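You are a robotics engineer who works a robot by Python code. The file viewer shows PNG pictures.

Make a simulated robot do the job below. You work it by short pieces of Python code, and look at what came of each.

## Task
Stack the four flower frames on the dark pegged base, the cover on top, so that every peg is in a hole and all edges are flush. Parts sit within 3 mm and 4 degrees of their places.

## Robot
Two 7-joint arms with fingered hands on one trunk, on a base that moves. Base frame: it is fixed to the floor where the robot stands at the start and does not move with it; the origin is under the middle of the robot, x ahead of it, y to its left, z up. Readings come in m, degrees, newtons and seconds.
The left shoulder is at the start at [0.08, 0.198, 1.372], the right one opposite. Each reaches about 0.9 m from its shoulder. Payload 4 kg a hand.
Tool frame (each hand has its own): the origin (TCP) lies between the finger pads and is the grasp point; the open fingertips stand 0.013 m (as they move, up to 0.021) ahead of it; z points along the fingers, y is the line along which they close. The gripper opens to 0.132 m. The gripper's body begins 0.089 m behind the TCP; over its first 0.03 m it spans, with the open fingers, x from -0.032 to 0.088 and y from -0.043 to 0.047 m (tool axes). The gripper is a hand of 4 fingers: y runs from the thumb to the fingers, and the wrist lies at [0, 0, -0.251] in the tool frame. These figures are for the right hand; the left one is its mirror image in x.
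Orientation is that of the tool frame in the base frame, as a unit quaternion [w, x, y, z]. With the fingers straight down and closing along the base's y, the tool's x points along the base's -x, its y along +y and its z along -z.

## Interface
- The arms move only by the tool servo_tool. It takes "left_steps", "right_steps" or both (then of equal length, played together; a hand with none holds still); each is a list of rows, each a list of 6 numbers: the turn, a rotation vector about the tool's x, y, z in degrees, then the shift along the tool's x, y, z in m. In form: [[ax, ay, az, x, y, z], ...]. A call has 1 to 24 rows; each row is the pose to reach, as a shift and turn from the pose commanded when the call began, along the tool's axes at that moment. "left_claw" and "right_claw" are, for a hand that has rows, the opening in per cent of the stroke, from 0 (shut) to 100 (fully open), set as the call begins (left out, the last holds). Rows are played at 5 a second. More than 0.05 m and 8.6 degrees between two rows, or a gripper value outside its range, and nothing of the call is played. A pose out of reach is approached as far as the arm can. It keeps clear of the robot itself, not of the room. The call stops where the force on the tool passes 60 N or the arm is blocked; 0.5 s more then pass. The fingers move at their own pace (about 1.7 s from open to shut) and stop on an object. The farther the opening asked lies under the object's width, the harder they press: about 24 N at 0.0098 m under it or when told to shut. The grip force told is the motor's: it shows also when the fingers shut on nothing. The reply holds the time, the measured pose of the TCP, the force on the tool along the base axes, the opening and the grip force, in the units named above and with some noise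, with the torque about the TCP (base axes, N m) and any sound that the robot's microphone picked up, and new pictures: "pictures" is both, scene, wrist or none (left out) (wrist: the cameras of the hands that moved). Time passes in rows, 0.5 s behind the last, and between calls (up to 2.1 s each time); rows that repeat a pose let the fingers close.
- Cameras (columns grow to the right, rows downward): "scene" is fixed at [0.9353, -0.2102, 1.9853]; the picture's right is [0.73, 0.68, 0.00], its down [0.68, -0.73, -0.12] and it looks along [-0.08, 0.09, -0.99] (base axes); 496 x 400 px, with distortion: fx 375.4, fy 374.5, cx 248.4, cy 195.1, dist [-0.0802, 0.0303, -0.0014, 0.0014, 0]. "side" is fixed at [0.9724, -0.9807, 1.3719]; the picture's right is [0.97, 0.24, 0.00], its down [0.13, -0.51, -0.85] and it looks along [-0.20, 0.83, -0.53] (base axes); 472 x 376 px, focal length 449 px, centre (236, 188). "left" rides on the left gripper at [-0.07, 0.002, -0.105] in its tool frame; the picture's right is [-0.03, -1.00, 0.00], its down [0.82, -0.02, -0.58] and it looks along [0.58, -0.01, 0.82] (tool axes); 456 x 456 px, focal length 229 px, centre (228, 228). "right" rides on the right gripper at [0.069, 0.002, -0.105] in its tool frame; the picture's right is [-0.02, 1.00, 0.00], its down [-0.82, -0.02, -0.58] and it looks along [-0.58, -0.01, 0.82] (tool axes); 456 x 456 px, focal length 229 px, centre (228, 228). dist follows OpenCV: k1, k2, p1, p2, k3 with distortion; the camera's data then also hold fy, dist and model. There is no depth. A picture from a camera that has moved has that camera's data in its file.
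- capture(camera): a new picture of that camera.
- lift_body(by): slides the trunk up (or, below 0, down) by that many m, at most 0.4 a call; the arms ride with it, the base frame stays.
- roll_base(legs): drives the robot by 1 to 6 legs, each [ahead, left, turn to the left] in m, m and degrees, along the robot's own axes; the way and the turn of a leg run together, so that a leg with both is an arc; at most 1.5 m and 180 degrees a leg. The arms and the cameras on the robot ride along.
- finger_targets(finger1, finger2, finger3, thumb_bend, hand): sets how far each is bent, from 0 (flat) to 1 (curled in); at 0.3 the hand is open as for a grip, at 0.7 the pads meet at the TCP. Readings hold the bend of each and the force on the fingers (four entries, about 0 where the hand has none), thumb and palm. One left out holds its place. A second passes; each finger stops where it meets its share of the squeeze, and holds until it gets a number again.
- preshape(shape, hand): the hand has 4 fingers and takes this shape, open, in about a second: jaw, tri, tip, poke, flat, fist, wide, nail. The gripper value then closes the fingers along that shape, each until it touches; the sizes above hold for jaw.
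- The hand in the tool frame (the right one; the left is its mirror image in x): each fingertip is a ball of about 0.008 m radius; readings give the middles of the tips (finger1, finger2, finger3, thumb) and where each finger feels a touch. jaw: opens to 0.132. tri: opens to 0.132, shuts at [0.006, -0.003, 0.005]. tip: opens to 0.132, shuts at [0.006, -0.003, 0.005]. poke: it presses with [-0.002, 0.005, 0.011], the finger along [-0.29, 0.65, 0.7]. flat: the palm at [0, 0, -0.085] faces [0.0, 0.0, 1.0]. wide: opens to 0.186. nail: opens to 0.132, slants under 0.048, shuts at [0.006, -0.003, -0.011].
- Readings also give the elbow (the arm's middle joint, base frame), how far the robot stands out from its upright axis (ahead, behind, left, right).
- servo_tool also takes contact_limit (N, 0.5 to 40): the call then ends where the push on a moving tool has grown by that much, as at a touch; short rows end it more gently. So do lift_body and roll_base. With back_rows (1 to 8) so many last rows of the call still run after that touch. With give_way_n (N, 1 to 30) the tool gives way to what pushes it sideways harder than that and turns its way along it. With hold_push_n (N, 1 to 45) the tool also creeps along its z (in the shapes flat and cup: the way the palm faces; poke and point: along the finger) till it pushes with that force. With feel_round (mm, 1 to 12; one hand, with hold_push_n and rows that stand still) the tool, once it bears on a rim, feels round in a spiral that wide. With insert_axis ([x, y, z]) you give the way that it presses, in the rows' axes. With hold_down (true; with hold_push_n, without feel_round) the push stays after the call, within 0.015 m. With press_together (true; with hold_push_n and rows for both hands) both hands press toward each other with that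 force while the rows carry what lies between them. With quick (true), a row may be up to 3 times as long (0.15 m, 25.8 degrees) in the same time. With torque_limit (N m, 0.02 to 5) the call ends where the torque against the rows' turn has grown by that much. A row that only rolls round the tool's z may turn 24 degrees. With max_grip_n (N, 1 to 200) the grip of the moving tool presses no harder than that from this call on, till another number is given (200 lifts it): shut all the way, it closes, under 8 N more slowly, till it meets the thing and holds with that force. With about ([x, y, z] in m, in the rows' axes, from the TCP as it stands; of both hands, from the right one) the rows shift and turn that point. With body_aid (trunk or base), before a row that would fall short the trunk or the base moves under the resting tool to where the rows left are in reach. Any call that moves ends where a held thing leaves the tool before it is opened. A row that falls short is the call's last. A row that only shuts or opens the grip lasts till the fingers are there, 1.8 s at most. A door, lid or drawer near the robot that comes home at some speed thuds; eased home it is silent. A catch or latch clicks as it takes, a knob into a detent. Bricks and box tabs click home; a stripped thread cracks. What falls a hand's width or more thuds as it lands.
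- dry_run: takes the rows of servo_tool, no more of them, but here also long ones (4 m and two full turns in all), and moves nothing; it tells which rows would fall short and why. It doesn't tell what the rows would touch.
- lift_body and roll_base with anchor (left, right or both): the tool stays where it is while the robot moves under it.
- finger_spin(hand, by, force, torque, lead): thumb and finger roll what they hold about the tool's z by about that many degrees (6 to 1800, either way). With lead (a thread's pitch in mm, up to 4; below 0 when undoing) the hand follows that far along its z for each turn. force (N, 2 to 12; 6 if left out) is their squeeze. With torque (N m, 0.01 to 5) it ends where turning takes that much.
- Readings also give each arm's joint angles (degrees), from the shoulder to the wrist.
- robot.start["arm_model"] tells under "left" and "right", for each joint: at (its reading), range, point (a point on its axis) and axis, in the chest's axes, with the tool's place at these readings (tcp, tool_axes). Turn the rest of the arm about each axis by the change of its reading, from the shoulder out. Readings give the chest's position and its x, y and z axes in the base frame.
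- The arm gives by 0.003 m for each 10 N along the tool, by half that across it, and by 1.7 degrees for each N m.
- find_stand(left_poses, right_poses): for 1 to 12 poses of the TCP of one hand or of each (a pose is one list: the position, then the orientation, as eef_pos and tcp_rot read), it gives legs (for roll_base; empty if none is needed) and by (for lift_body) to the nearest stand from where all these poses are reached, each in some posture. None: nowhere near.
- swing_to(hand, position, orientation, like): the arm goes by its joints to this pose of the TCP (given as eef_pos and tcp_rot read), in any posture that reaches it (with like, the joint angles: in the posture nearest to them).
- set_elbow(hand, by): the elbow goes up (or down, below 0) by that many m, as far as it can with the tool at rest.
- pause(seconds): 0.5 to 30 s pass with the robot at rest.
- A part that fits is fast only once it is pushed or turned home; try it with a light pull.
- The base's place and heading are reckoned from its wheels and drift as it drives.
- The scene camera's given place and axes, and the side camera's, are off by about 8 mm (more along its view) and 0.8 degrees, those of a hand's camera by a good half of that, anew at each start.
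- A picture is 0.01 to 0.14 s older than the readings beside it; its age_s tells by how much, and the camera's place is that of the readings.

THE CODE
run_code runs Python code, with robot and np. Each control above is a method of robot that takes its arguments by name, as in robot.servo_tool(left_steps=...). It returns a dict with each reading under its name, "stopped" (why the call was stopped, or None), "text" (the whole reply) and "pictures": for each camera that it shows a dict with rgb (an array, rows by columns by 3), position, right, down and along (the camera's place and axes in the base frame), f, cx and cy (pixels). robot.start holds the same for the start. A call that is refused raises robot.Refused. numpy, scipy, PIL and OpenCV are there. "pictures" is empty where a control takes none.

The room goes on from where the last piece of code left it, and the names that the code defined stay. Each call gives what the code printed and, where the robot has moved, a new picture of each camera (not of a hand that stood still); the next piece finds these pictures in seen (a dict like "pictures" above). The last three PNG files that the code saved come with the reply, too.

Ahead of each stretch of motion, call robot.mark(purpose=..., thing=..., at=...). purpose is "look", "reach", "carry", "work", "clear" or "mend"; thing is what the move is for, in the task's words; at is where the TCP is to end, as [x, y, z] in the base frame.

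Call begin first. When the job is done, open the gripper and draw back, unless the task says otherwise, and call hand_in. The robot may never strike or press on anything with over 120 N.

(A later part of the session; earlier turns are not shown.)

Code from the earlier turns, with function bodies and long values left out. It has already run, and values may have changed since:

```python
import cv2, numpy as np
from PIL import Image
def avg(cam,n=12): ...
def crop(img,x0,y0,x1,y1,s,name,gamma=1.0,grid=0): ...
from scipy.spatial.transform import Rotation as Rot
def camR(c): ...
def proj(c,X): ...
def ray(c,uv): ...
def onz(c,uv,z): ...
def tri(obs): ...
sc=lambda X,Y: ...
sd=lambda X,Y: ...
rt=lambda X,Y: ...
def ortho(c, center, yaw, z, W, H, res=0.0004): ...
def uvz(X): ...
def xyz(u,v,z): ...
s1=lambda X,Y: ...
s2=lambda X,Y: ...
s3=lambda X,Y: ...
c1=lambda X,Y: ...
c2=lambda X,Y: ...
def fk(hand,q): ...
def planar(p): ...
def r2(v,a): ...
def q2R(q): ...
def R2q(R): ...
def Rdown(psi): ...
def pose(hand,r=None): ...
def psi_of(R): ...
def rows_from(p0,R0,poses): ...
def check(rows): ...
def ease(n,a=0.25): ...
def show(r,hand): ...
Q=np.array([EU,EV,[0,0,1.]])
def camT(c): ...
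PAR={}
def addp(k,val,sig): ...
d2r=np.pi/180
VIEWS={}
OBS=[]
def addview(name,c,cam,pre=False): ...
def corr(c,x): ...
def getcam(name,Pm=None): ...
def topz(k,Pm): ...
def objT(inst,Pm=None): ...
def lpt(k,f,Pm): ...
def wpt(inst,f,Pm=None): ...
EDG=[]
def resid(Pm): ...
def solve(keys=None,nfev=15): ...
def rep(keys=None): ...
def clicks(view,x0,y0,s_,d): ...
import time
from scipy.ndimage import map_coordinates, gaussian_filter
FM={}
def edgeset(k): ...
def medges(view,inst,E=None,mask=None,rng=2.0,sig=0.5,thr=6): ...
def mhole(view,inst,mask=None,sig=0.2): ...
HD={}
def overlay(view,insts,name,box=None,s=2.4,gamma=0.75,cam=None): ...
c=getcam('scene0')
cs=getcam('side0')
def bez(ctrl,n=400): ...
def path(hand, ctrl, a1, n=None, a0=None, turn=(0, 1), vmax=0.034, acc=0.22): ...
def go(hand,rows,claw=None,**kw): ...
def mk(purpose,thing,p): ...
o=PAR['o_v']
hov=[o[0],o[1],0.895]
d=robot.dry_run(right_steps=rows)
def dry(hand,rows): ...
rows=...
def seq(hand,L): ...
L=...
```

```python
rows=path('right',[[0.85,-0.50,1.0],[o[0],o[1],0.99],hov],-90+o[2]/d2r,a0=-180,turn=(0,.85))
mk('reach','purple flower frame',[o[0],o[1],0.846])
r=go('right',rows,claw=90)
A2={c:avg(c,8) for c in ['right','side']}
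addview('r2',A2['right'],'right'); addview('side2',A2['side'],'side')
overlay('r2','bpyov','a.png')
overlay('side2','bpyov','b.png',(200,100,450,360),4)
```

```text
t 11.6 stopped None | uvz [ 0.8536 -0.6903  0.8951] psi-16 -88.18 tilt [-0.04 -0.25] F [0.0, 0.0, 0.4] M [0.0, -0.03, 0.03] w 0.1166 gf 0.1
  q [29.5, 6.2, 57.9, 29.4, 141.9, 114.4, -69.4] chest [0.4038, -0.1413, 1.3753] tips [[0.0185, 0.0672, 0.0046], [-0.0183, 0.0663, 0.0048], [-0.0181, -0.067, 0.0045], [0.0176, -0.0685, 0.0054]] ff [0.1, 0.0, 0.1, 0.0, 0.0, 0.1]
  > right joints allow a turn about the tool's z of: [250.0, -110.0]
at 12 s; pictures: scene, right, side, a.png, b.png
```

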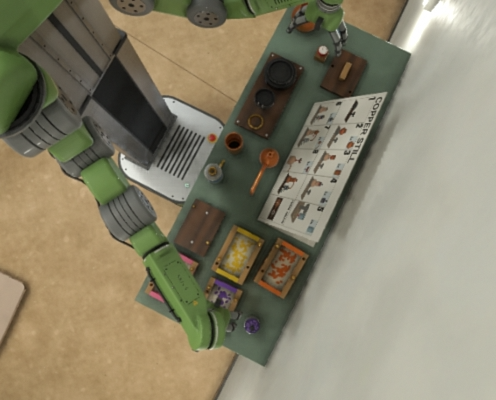

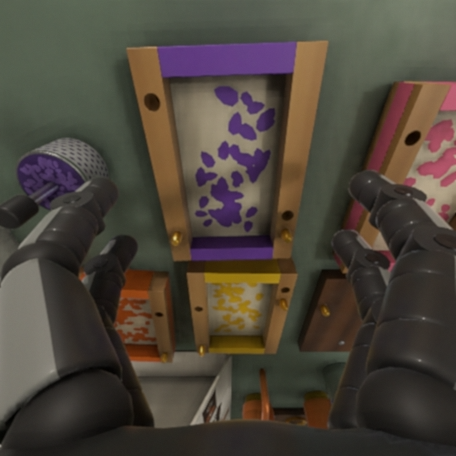

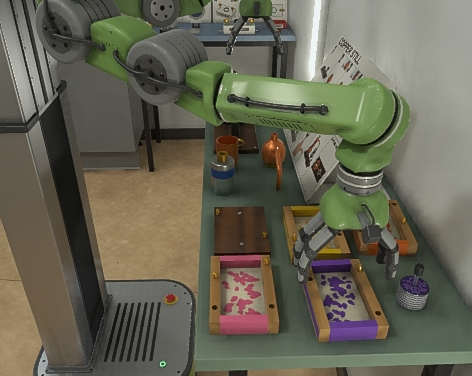

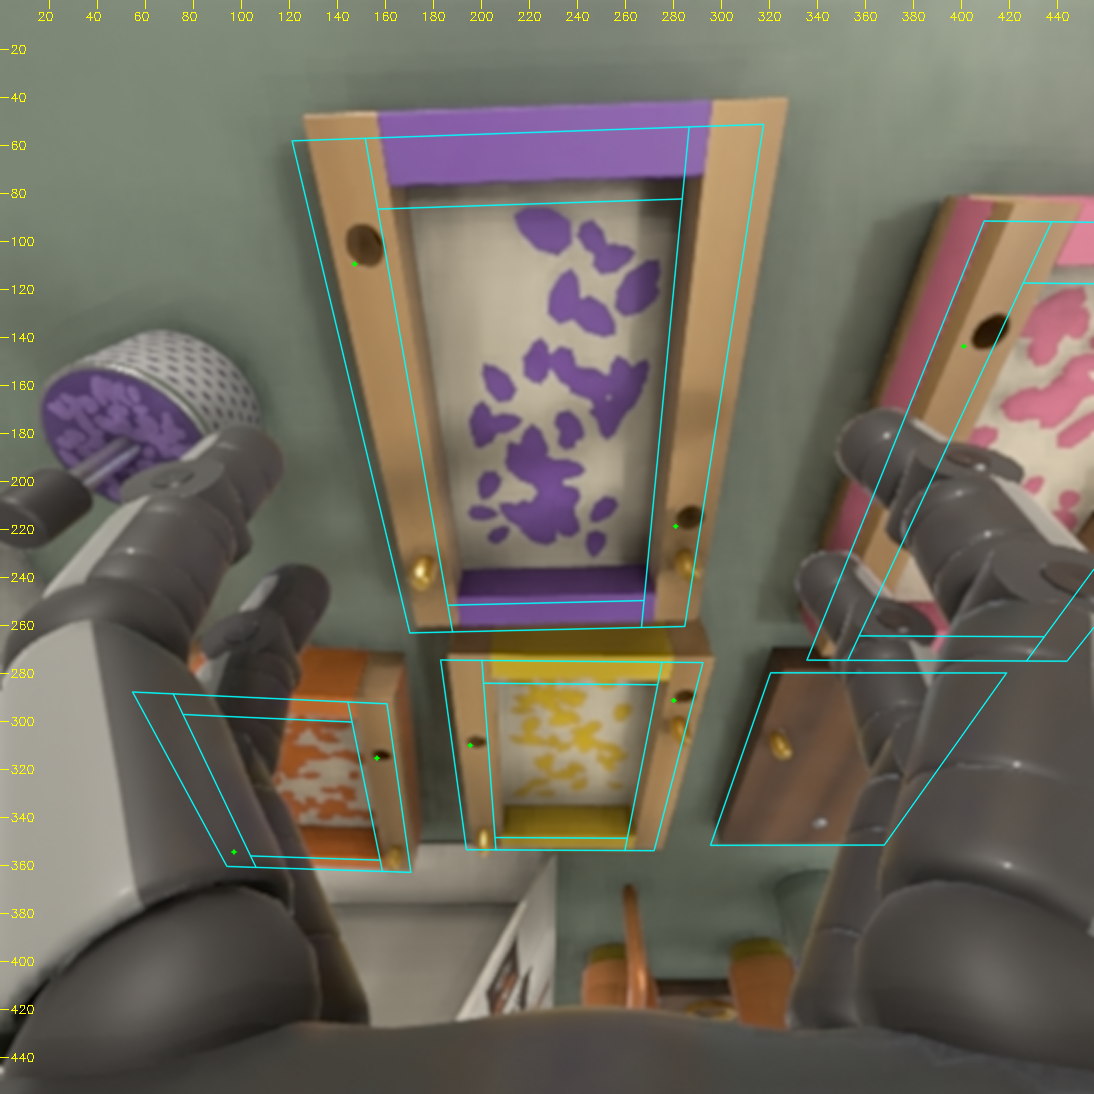

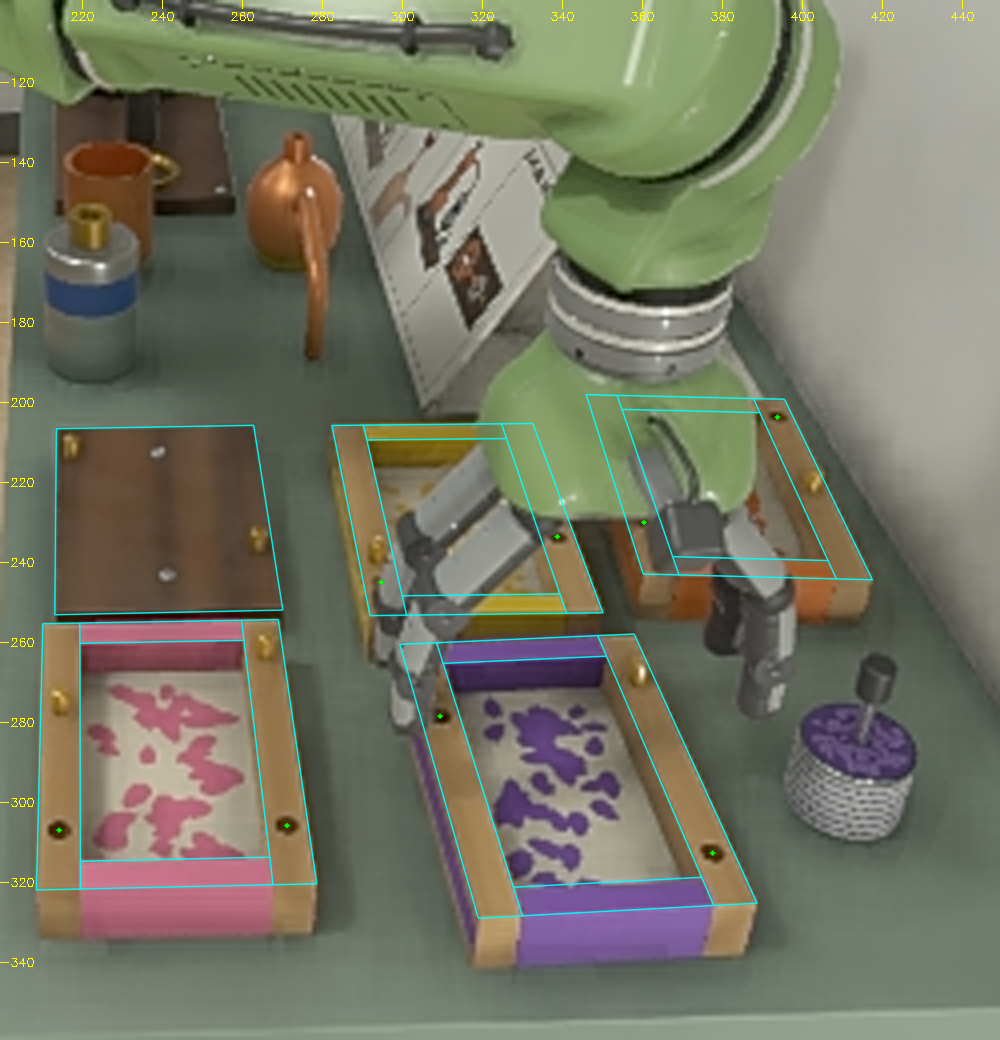

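```python
clicks('r2',0,0,2.4,{'v_c3':(303,115),'v_c4':(788,98),'v_e3':(377,113),'v_e4':(711,100),'v_i3':(392,186),'v_i4':(703,175),'v_c2':(414,627),'v_h2':(365,245),'v_h1':(689,517),'p_h2':(990,331),'y_h2':(476,742),'y_h1':(685,696),'o_h1':(381,755),'y_c3':(448,654),'y_c4':(714,656),'y_c2':(469,849),'y_c1':(661,849),'b_c2':(716,844),'b_s1':(821,823)})
solve()
FM['r90']=np.zeros((456,456),np.uint8)
cv2.fillPoly(FM['r90'],[np.array([[0,190],[45,200],[95,170],[122,180],[118,228],[142,238],[125,300],[135,350],[165,415],[322,415],[345,310],[326,235],[350,222],[343,178],[370,163],[435,190],[456,230],[456,456],[0,456]])],1)
for k in 'bpyov':
    medges('r2',k,mask=FM['r90'],rng=2.5)
    if k!='b': mhole('r2',k,FM['r90'])
solve();rep();rep(['v_r1','v_r2'])
overlay('r2','bpyov','a.png')
```

```text
rms 0.54 n 1375
rms 0.56 n 1759
c_right [-3.25  0.71 -0.87 -0.34 -0.05 -0.09] +- [0.92 1.59 1.82 0.07 0.13 0.16]
c_left [ 0.82  1.43  2.43 -0.22 -0.31 -0.05] +- [2.22 2.44 2.22 0.27 0.26 0.29]
c_scene [-2.94 14.3  -0.7  -0.11  0.46  0.35] +- [5.33 4.97 3.52 0.24 0.26 0.18]
c_side [ 2.46 -0.12 -1.45 -0.24  0.15 -0.31] +- [2.49 2.27 2.85 0.07 0.16 0.11]
odo [ 2.94 -3.25 -0.18] +- [2.67 2.52 0.26]
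dim [103.7 149.7] +- [0.37 0.52]
rail [16.19 13.3 ] +- [0.08 0.09]
hx [43.72] +- [0.16]
zt [827.51] +- [2.47]
hf [26.21] +- [0.48]
hb [13.51] +- [0.52]
hc [10.9] +- [1.37]
hh [22.] +- [10.]
holes_v [ 29.98 -49.81] +- [0.22 0.21]
holes_p [-45.8  -45.43] +- [0.44 0.22]
holes_y [-51.79 -19.72] +- [0.29 0.26]
holes_o [-35.73  57.65] +- [0.31 0.51]
holes_c [  5.42 -49.92] +- [0.3  0.37]
screw [49.58  1.1 ] +- [0.27 0.36]
o_b [ 7.0314e+02 -5.0697e+02  1.3000e-01] +- [0.83 0.82 0.21]
o_p [ 6.9825e+02 -6.7829e+02 -2.9000e-01] +- [1.   0.99 0.2 ]
o_y [ 8.4408e+02 -5.2770e+02 -6.0000e-01] +- [0.58 0.59 0.2 ]
o_o [ 977.71 -505.4    -3.99] +- [0.68 0.65 0.22]
o_v [ 856.15 -694.43    1.98] +- [0.79 0.85 0.19]
o_c [8.8905e+02 1.4391e+02 3.2000e-01] +- [2.15 2.48 0.31]
v_r1 [-0.    0.16 -0.46  0.07  0.01  0.  ] +- [0.49 0.47 0.44 0.08 0.08 0.07]
v_r2 [-0.08 -0.25  0.58 -0.02 -0.01 -0.02] +- [0.49 0.48 0.44 0.07 0.08 0.07]
at 12 s; pictures: a.png
```

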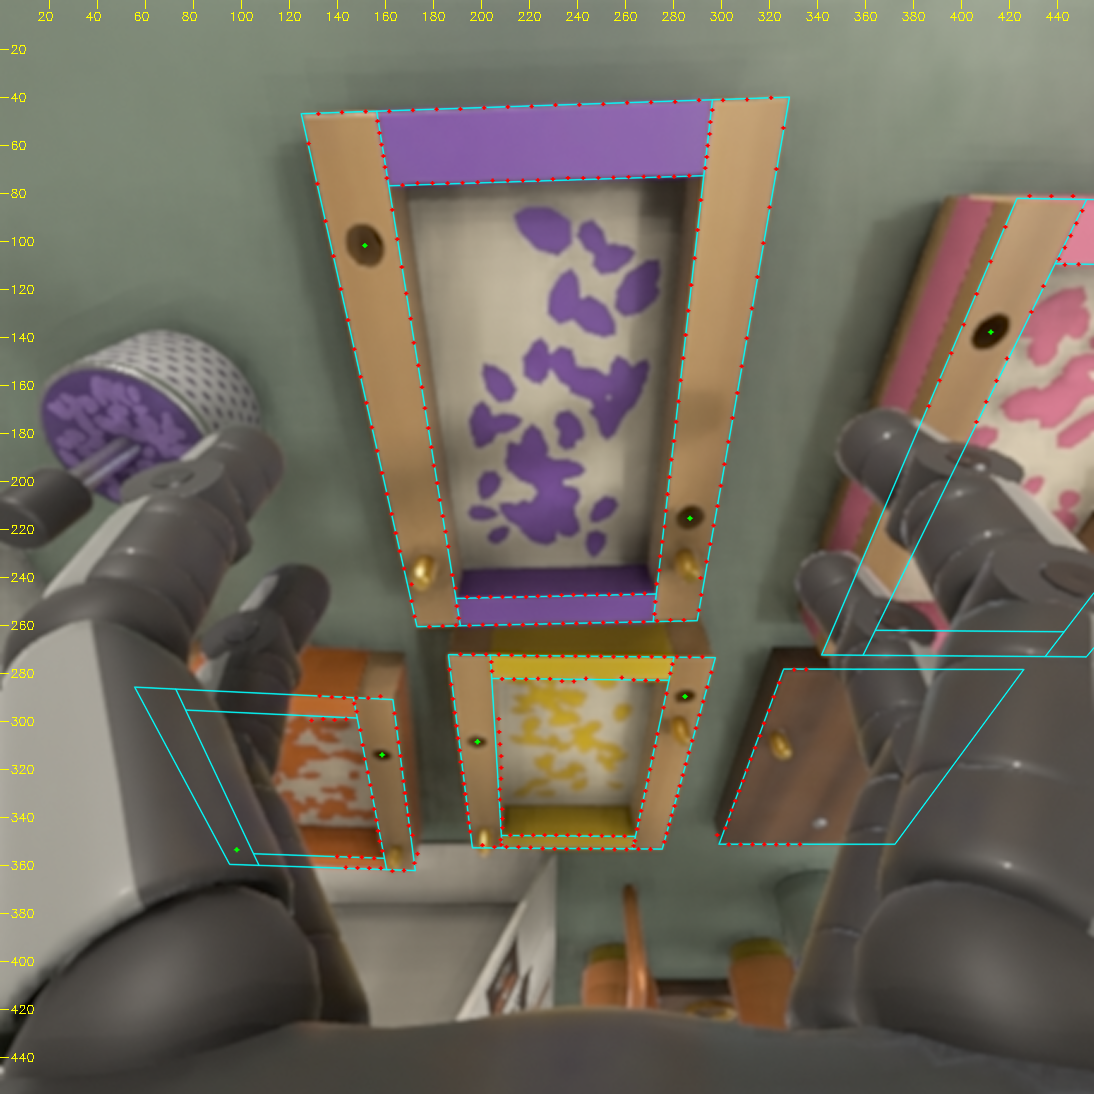

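```python
def tipover(view,rr,hand,name):
    c=getcam(view); p,R=pose(hand,rr); ims=[]
    for t in rr[hand+'_fingertips']:
        X=uvz(p+R@np.array(t)); q=proj(c,X)[0]; x0,y0=int(q[0])-35,int(q[1])-35
        im=crop(c['rgb'],x0,y0,x0+70,y0+70,7,name,0.6)
        d=X-c['position']; D=np.linalg.norm(d); d/=D; e1=np.cross(d,[0,0,1.]);e1/=np.linalg.norm(e1);e2=np.cross(d,e1)
        for a in np.arange(0,6.28,.15):
            w=proj(c,X+.008*(np.cos(a)*e1+np.sin(a)*e2))[0]; cv2.circle(im,(int((w[0]-x0+.5)*7),int((w[1]-y0+.5)*7)),1,(0,255,255),-1)
        ims.append(im)
    Image.fromarray(np.vstack([np.hstack([ims[3],ims[0]]),np.hstack([ims[2],ims[1]])])).save(name)
R2=r
tipover('r2',R2,'right','a.png')
```

```text
at 12 s; pictures: a.png
```

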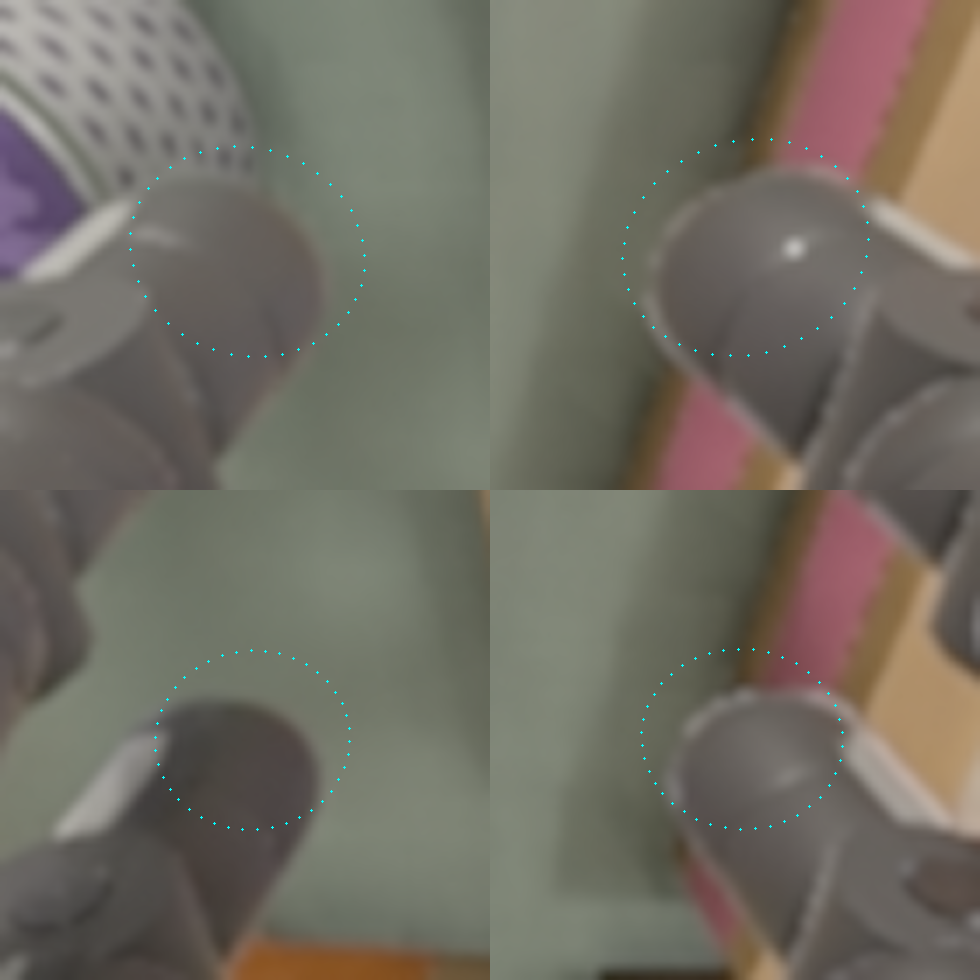

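```python
o=PAR['o_v']; g=[o[0],o[1],0.845]
rows=path('right',[[o[0],o[1],0.885],[o[0],o[1],0.87],g],-90+o[2]/d2r,a0=-90,n=7,turn=(0,.5),acc=.3);print(check(rows))
mk('reach','purple flower frame',g)
r=go('right',rows,contact_limit=8)
if r['stopped'] is None:
    r=go('right',[[0]*6],claw=0)
    R3=r
    A3={c:avg(c,8) for c in ['right','side']}
    addview('r3',A3['right'],'right')
    overlay('r3','vyo','a.png')
    crop(A3['side']['rgb'],270,200,440,360,6,'b.png',.7)
```

```text
(7, np.float64(0.0103), np.float64(0.08))
t 14.1 stopped None | uvz [ 0.8559 -0.6947  0.8475] psi-16 -87.93 tilt [-0.25  0.04] F [0.8, 0.1, -0.2] M [0.03, 0.02, -0.01] w 0.1166 gf 0.1
  q [30.0, 10.9, 47.5, 28.3, 146.9, 105.1, -65.4] chest [0.4039, -0.1414, 1.3754] tips [[0.0185, 0.0672, 0.0046], [-0.0183, 0.0663, 0.0048], [-0.0181, -0.067, 0.0045], [0.0176, -0.0685, 0.0054]] ff [0.0, 0.0, 0.0, 0.1, 0.0, 0.0]
  > right joints allow a turn about the tool's z of: [240.0, -110.0]
t 15.4 stopped None | uvz [ 0.8557 -0.6948  0.8476] psi-16 -87.93 tilt [-0.16 -0.03] F [-0.2, -0.2, -0.5] M [-0.01, -0.02, 0.04] w 0.0994 gf 24.2
  q [30.0, 10.8, 47.6, 28.4, 146.9, 105.0, -65.4] chest [0.4038, -0.1414, 1.3753] tips [[0.0179, 0.0564, 0.0048], [-0.0186, 0.0564, 0.0055], [-0.0176, -0.0576, 0.0047], [0.0183, -0.0579, 0.0058]] ff [14.8, 15.1, 15.2, 0.0, 14.9, 0.0]
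  > right joints allow a turn about the tool's z of: [240.0, -110.0]
at 15 s; pictures: scene, right, side, a.png, b.png
```

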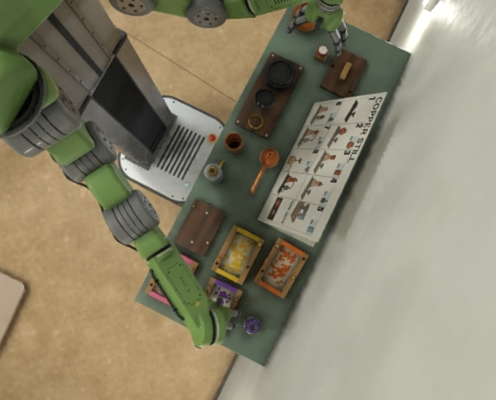

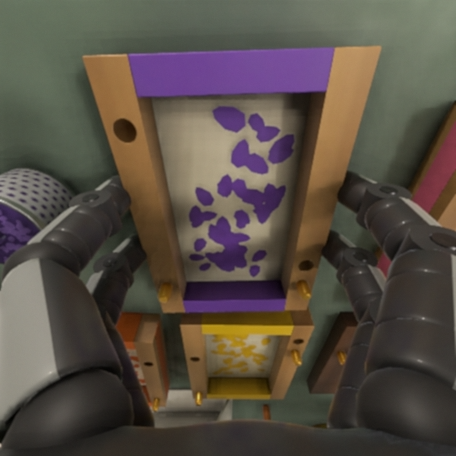

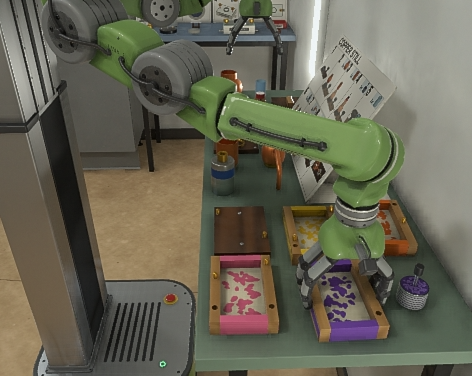

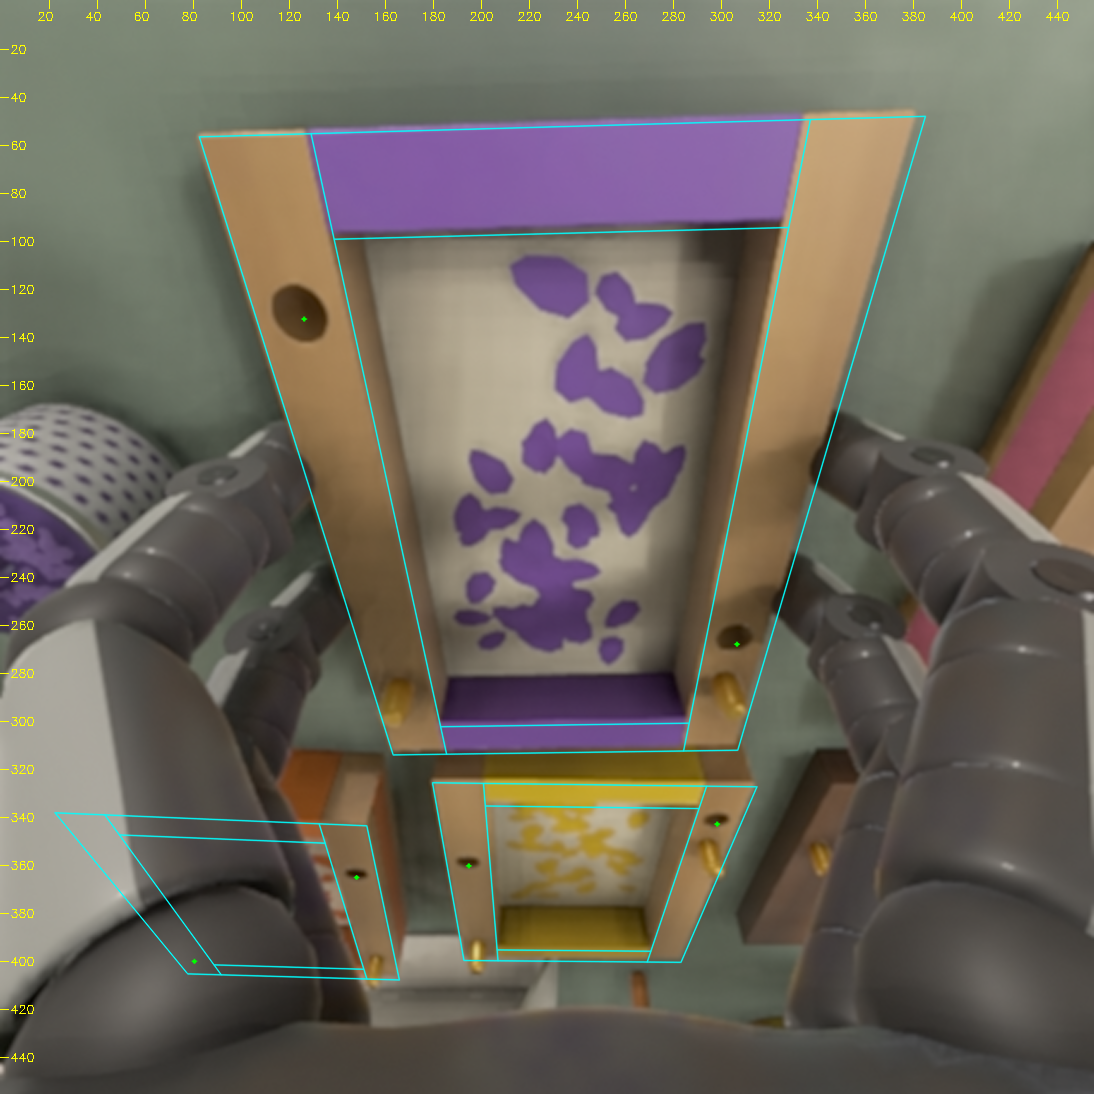

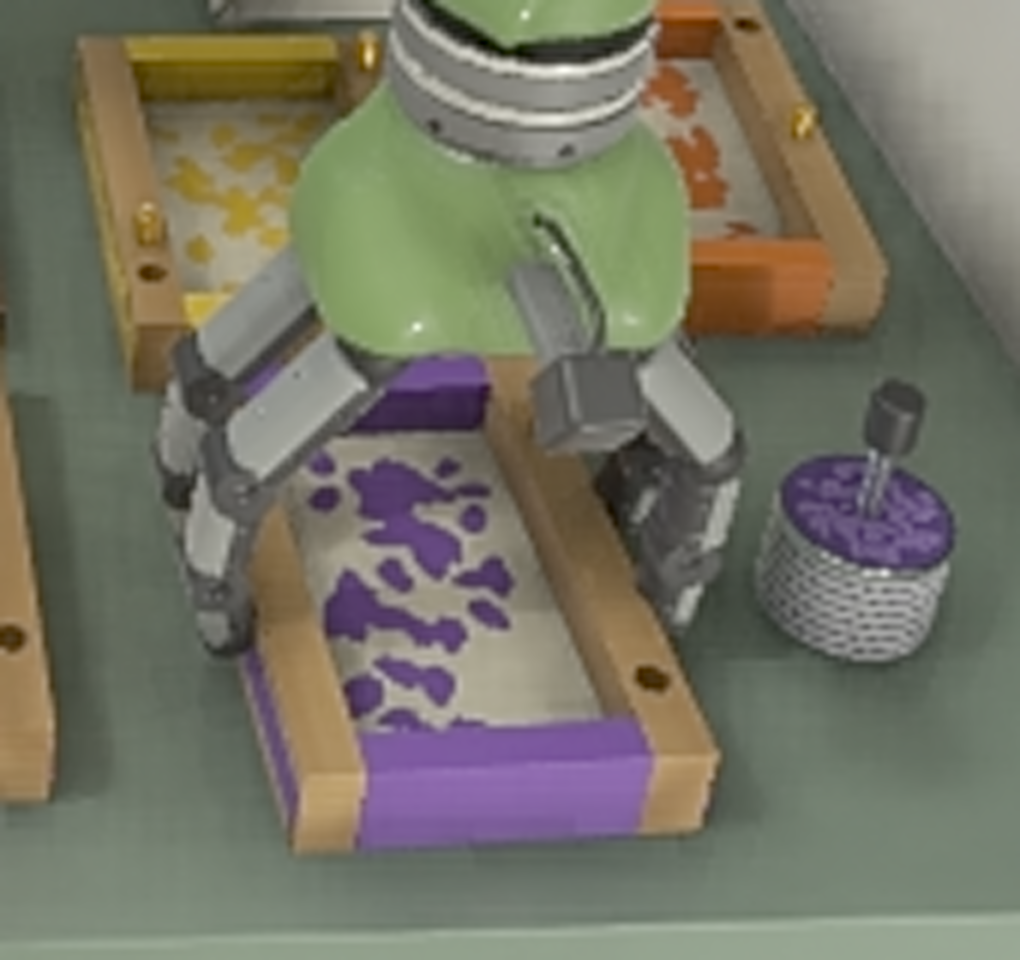

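```python
def newinst(name,u,v,yaw,z):
    addp('o_'+name,[u,v,yaw,z,0,0],[.01,.01,.05,.01,.03,.03])
FM['held']=np.zeros((456,456),np.uint8)
cv2.fillPoly(FM['held'],[np.array([[0,230],[70,185],[125,168],[138,200],[152,240],[152,262],[125,310],[135,350],[165,415],[322,415],[350,310],[316,255],[325,225],[333,190],[345,165],[410,180],[456,215],[456,456],[0,456]])],1)
o=PAR['o_v'];newinst('v3',o[0],o[1],o[2],topz('v',PAR))
for it in range(2):
    medges('r3','v3',mask=FM['held'],rng=4 if it==0 else 2);mhole('r3','v3');solve(['o_v3'])
medges('r3','y',mask=FM['held']);mhole('r3','y')
solve(['o_v3','v_r3']);rep(['o_v3','v_r3'])
def inhand(view,inst,rr,hand):
    # pose of the part in the tool frame
    V=VIEWS[view]; c=getcam(view); c0=corr(V['c'],PAR['c_'+V['cam']])
    Ro,to=objT(inst); Rr=camR(c0).T@camR(c); Ro=Rr@Ro; to=Rr@(to-c['position'])+c0['position']
    p,R=pose(hand,rr); p=uvz(p); R=Q@R
    return R.T@Ro,R.T@(to-p)
Rh,ph=inhand('r3','v3',R3,'right');print(ph.round(4),Rh.round(4))
mk('carry','purple flower frame',[PAR['o_b'][0],PAR['o_b'][1],0.861])
p=uvz(pose('right')[0]); 
rows=path('right',[[p[0],p[1],0.912]],-88,a0=-88,n=5,acc=.35)
r=go('right',rows)
b=PAR['o_b']
rows=path('right',[[0.82,-0.62,0.925],[0.74,-0.53,0.925],[b[0],b[1],0.89]],-270+b[2]/d2r,a0=-88,n=24,acc=.1);print(check(rows),dry('right',rows))
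```

```text
rms 0.57 n 1916
rms 0.55 n 1921
rms 0.57 n 2028
o_v3 [ 8.5648e+02 -6.9456e+02  2.1300e+00  8.5357e+02 -5.0000e-02 -3.8000e-01] +- [0.2  0.3  0.08 0.24 0.1  0.22]
v_r3 [ 0.17  0.76 -0.22 -0.1   0.03  0.04] +- [0.3  0.25 0.33 0.06 0.07 0.07]
[ 0.0005 -0.001  -0.0052] [[-0.0013 -1.     -0.0031]
 [-0.9999  0.0013  0.0102]
 [-0.0102  0.0031 -0.9999]]
t 16.9 stopped None | uvz [ 0.854  -0.6969  0.9121] psi-16 -87.93 tilt [-0.16 -0.03] F [-0.3, -0.4, -2.6] M [0.0, -0.02, 0.01] w 0.0961 gf 23.7
  q [30.3, 6.9, 59.2, 28.6, 141.2, 116.2, -71.4] chest [0.404, -0.1422, 1.3784] tips [[0.0179, 0.0564, 0.0048], [-0.0186, 0.0564, 0.0055], [-0.0178, -0.0575, 0.0044], [0.0177, -0.0572, 0.0058]] ff [22.0, 21.9, 21.6, 0.1, 22.4, 0.0]
  > right joints allow a turn about the tool's z of: [250.0, -100.0]
(24, np.float64(0.0116), np.float64(8.42)) right hand would fall short: row 23, 24 (row 23: the arm would meet the robot's body; short by 0.002 m and 70.0 degrees; another posture of the arm reaches the last pose; with body_aid the robot looks for a place from which the rows are in reach)
at 17 s; pictures: scene, right, side
```

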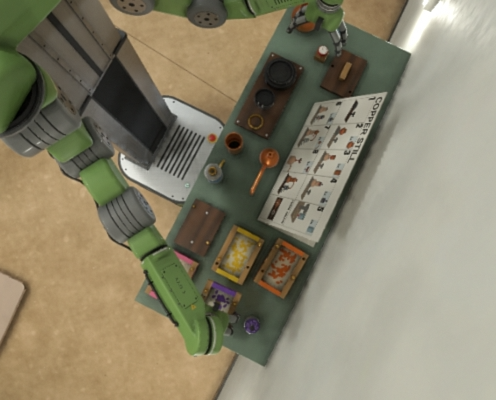

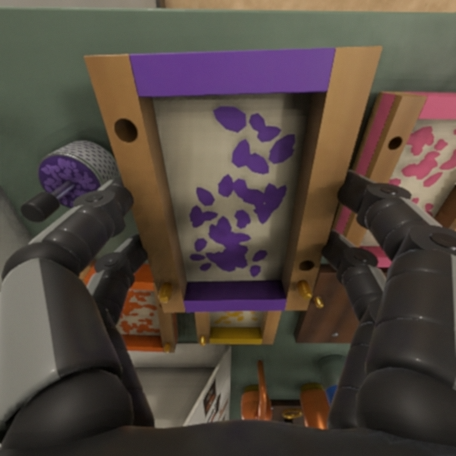

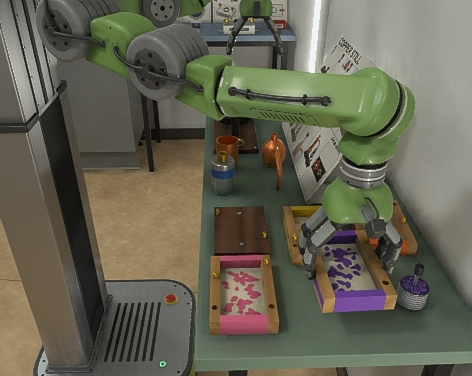

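```python
def rows_from(p0,R0,poses):
    rows=[];prev=np.zeros(3)
    for p,R in poses:
        rv=Rot.from_matrix(R0.T@R).as_rotvec(degrees=True); n=np.linalg.norm(rv)
        if n>1:
            alt=rv*(1-360/n)
            if np.linalg.norm(alt-prev)<np.linalg.norm(rv-prev): rv=alt
        prev=rv
        rows.append([*map(float,rv),*map(float,R0.T@(np.array(p)-p0))])
    return rows
R4=r;A4={c:avg(c,8) for c in ['right']};addview('r4',A4['right'],'right')
rows=path('right',[[0.82,-0.62,0.925],[0.74,-0.53,0.925],[b[0],b[1],0.89]],-270+b[2]/d2r,a0=-88,n=24,acc=.1);t=dry('right',rows);print(check(rows),t)
if 'every' in t:
    r=go('right',rows)
    R5=r;A5={c:avg(c,8) for c in ['right','side']};addview('r5',A5['right'],'right');addview('side5',A5['side'],'side')
    overlay('r5','bpyo','a.png');overlay('side5','bpyo','b.png',(180,130,320,290),7)
```

```text
(24, np.float64(0.0116), np.float64(8.42)) every row is in reach
t 22.2 stopped None | uvz [ 0.7051 -0.5062  0.8893] psi-16 90.26 tilt [0.32 0.05] F [0.6, 0.5, -2.4] M [0.0, -0.02, 0.02] w 0.096 gf 23.6
  q [12.0, -31.6, 43.8, 96.2, 127.3, 138.3, 114.8] chest [0.4032, -0.1404, 1.3776] tips [[0.0179, 0.0564, 0.0048], [-0.0186, 0.0564, 0.0055], [-0.0178, -0.0575, 0.0044], [0.0177, -0.0572, 0.0058]] ff [22.0, 21.8, 21.7, 0.0, 22.3, 0.0]
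  > right joints allow a turn about the tool's z of: [60.0, -60.0]
at 22 s; pictures: scene, right, side, a.png, b.png
```

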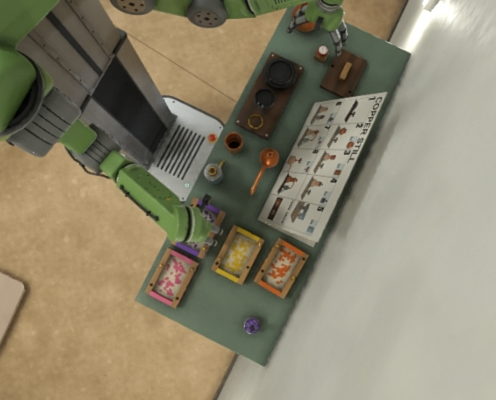

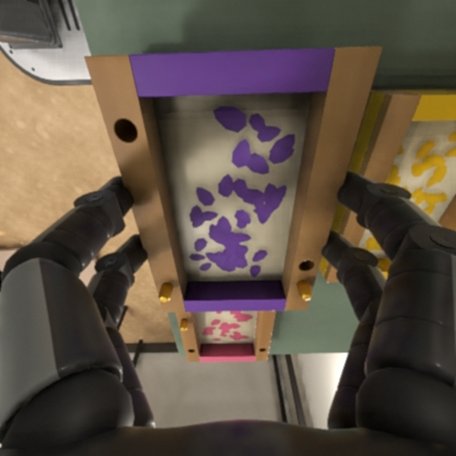

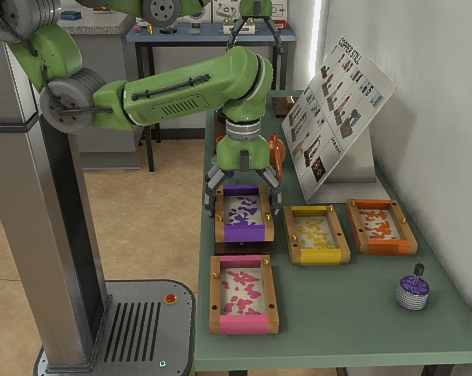

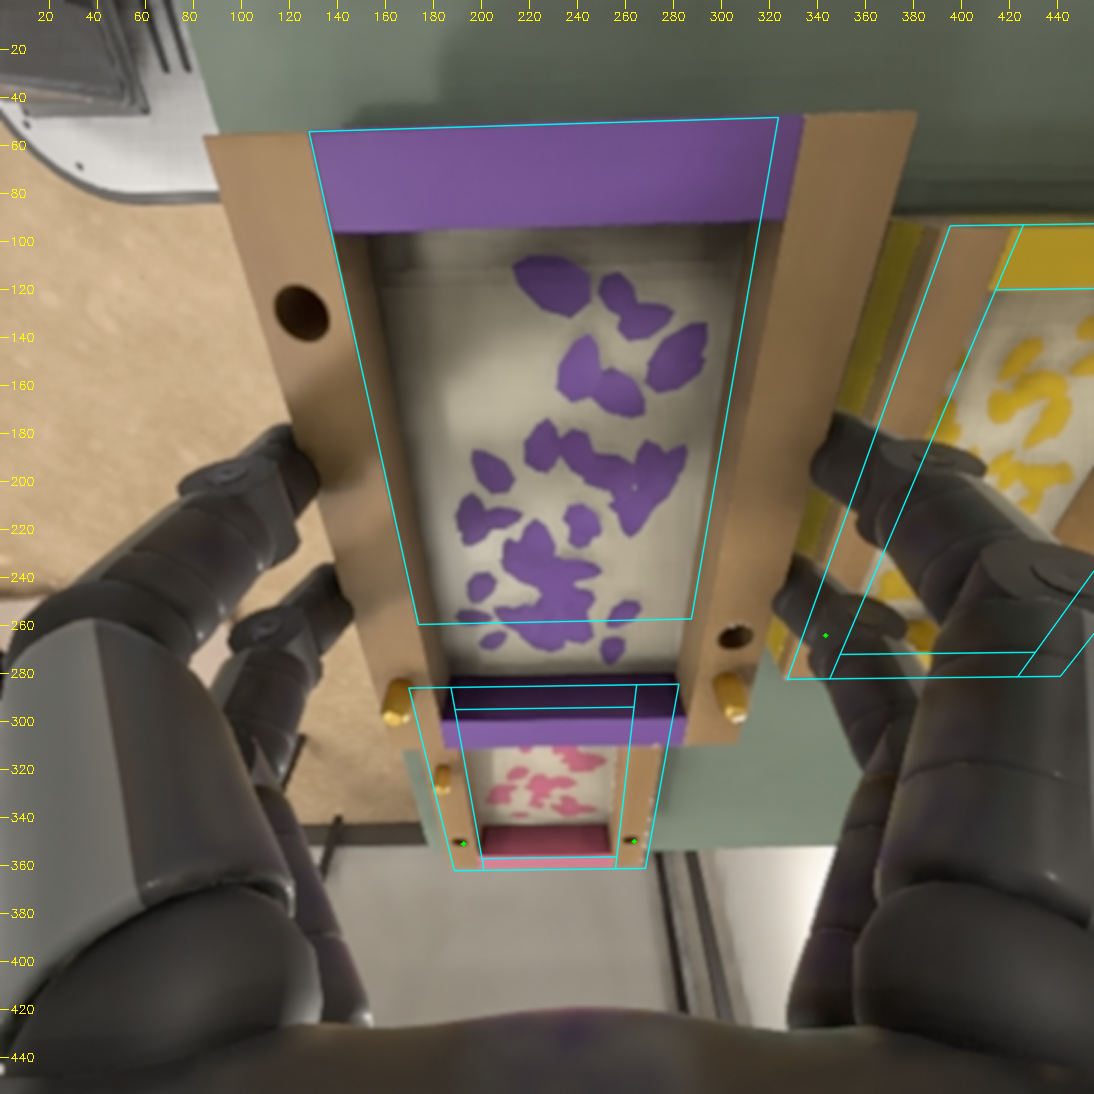

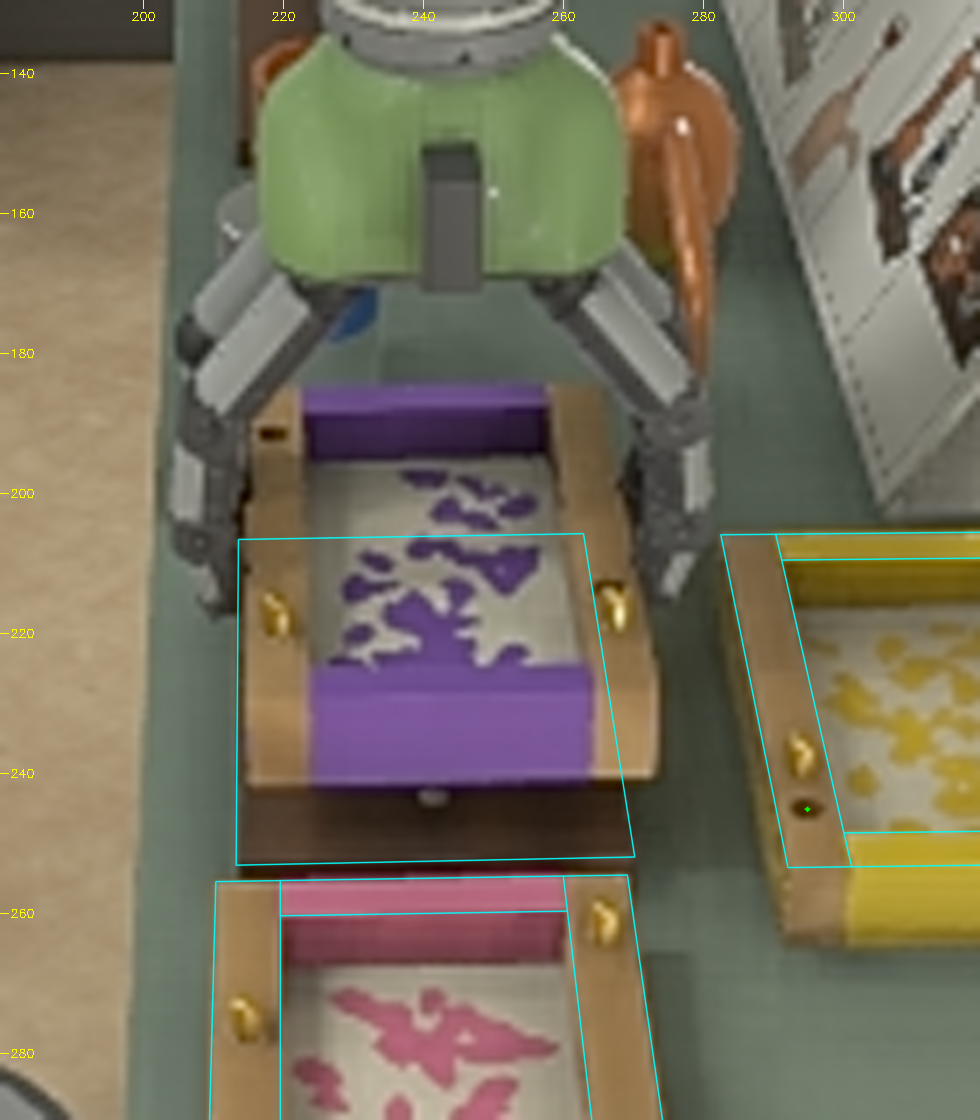

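```python
def guess(name,rr,hand,Rh,ph):
    p,R=pose(hand,rr); p=uvz(p); R=Q@R; Ro=R@Rh; to=p+R@ph
    yaw=np.arctan2(Ro[1,0],Ro[0,0]); rv=Rot.from_matrix(Rot.from_rotvec([0,0,-yaw]).as_matrix()@Ro).as_rotvec()
    newinst(name,to[0],to[1],yaw,to[2]); PAR['o_'+name][4:]=rv[:2]
def occl(view,insts,base=None,grow=4):
    c=getcam(view); m=np.zeros(c['rgb'].shape[:2],np.uint8)
    for i in insts:
        q=proj(c,[wpt(i,a+n) for a in 'cd' for n in '1234']); cv2.fillConvexPoly(m,cv2.convexHull(q.astype(np.int32)),1)
    m=cv2.dilate(m,np.ones((2*grow+1,)*2,np.uint8))
    return m if base is None else m|base
guess('v5',R5,'right',Rh,ph);guess('v4',R4,'right',Rh,ph)
for v,i in(('r5','v5'),('r4','v4')):
    for it in range(2):
        medges(v,i,mask=FM['held'],rng=3 if it==0 else 2);mhole(v,i);solve(['o_'+i])
for k in 'py':
    m=occl('r5',['v5'],FM['held']);medges('r5',k,mask=m);mhole('r5',k,m)
for k in 'pybo':
    m=occl('r4',['v4'],FM['held']);medges('r4',k,mask=m)
    if k!='b':mhole('r4',k,m)
def sidemask(view,rr,hand):
    # fingers and palm of the hand as seen by a fixed camera
    c=getcam(view); p,R=pose(hand,rr); m=np.zeros(c['rgb'].shape[:2],np.uint8)
    for t in rr[hand+'_fingertips']:
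        s=np.sign(t[1]); ch=[np.array(t),np.array([t[0],t[1]+s*.008,-.02]),np.array([t[0],t[1]+s*.008,-.05]),np.array([t[0],s*.03,-.1])]
        q=proj(c,[uvz(p+R@x) for x in ch]).astype(int)
        for a,b_ in zip(q[:-1],q[1:]): cv2.line(m,tuple(map(int,a)),tuple(map(int,b_)),1,11)
    q=proj(c,[uvz(p+R@np.array([x,y,z])) for x in(-.04,.04) for y in(-.05,.05) for z in(-.085,-.25)]); cv2.fillConvexPoly(m,cv2.convexHull(q.astype(np.int32)),1)
    q=proj(c,[uvz(p+R@np.array([x*(1 if hand=='right' else -1),y,z])) for x in(.03,.09) for y in(-.015,.015) for z in(-.09,-.14)]); cv2.fillConvexPoly(m,cv2.convexHull(q.astype(np.int32)),1)
    return m
sm=sidemask('side5',R5,'right')
ES=edgeset('v')+[('d1','d2'),('e1','g1'),('e2','g2')]
medges('side5','v5',E=ES,mask=sm,rng=1.5)
t0=time.time();solve();print(time.time()-t0);rep(['c_right','c_side','dim','zt','hf','hb','o_b','o_p','o_y','o_o','o_v5','v_r1','v_r2','v_r3','v_r4','v_r5'])
for v,i,rr in(('r3','v3',R3),('r4','v4',R4),('r5','v5',R5)):
    a,b_=inhand(v,i,rr,'right');print(b_.round(4),a[:,1].round(4),a[:,2].round(4))
overlay('r5',['v5','p','y'],'a.png');overlay('side5',['v5','b'],'b.png',(190,160,300,270),9)
```

```text
rms 0.77 n 2106
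rms 0.57 n 2191
rms 0.57 n 2353
rms 0.57 n 2355
rms 0.6 n 2614
49.965996742248535
c_right [-2.98  0.21 -1.36 -0.4  -0.05 -0.04] +- [0.53 1.28 1.67 0.05 0.1  0.12]
c_side [ 0.72  0.01 -4.03 -0.26  0.23 -0.26] +- [1.82 2.06 2.01 0.06 0.13 0.09]
dim [103.98 149.94] +- [0.25 0.35]
zt [826.03] +- [2.16]
hf [26.85] +- [0.39]
hb [14.14] +- [0.43]
o_b [ 7.0259e+02 -5.0686e+02  5.0000e-02] +- [0.41 0.42 0.17]
o_p [ 6.9745e+02 -6.7858e+02 -3.9000e-01] +- [0.49 0.45 0.15]
o_y [ 8.4402e+02 -5.2782e+02 -6.6000e-01] +- [0.34 0.31 0.15]
o_o [ 978.18 -505.66   -4.07] +- [0.55 0.54 0.18]
o_v5 [ 7.0579e+02 -5.0807e+02 -1.7973e+02  8.9447e+02  7.0000e-02  5.0000e-01] +- [0.38 0.41 0.16 2.09 0.1  0.21]
v_r1 [-0.06 -0.01 -0.46  0.09 -0.04  0.02] +- [0.43 0.43 0.37 0.07 0.07 0.06]
v_r2 [-0.06 -0.68  0.73  0.05 -0.06 -0.02] +- [0.35 0.32 0.28 0.06 0.07 0.06]
v_r3 [ 0.09  0.25 -0.04 -0.02  0.    0.04] +- [0.38 0.35 0.37 0.07 0.08 0.08]
v_r4 [-0.15  0.25 -0.09 -0.09 -0.01  0.04] +- [0.38 0.36 0.3  0.07 0.07 0.06]
v_r5 [ 0.1   0.11 -0.06 -0.01  0.1  -0.09] +- [0.46 0.43 0.38 0.07 0.08 0.08]
[ 0.0008 -0.0007 -0.005 ] [-1.0e+00  7.0e-04  1.1e-03] [-0.0011  0.0079 -1.    ]
[ 0.0011 -0.0003 -0.0053] [-1.0e+00  6.0e-04  1.5e-03] [-0.0015  0.006  -1.    ]
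[-0.0019  0.0004 -0.005 ] [-1.0e+00 -2.1e-03 -3.0e-04] [ 3.0e-04 -2.7e-03 -1.0e+00]
at 22 s; pictures: a.png, b.png
```

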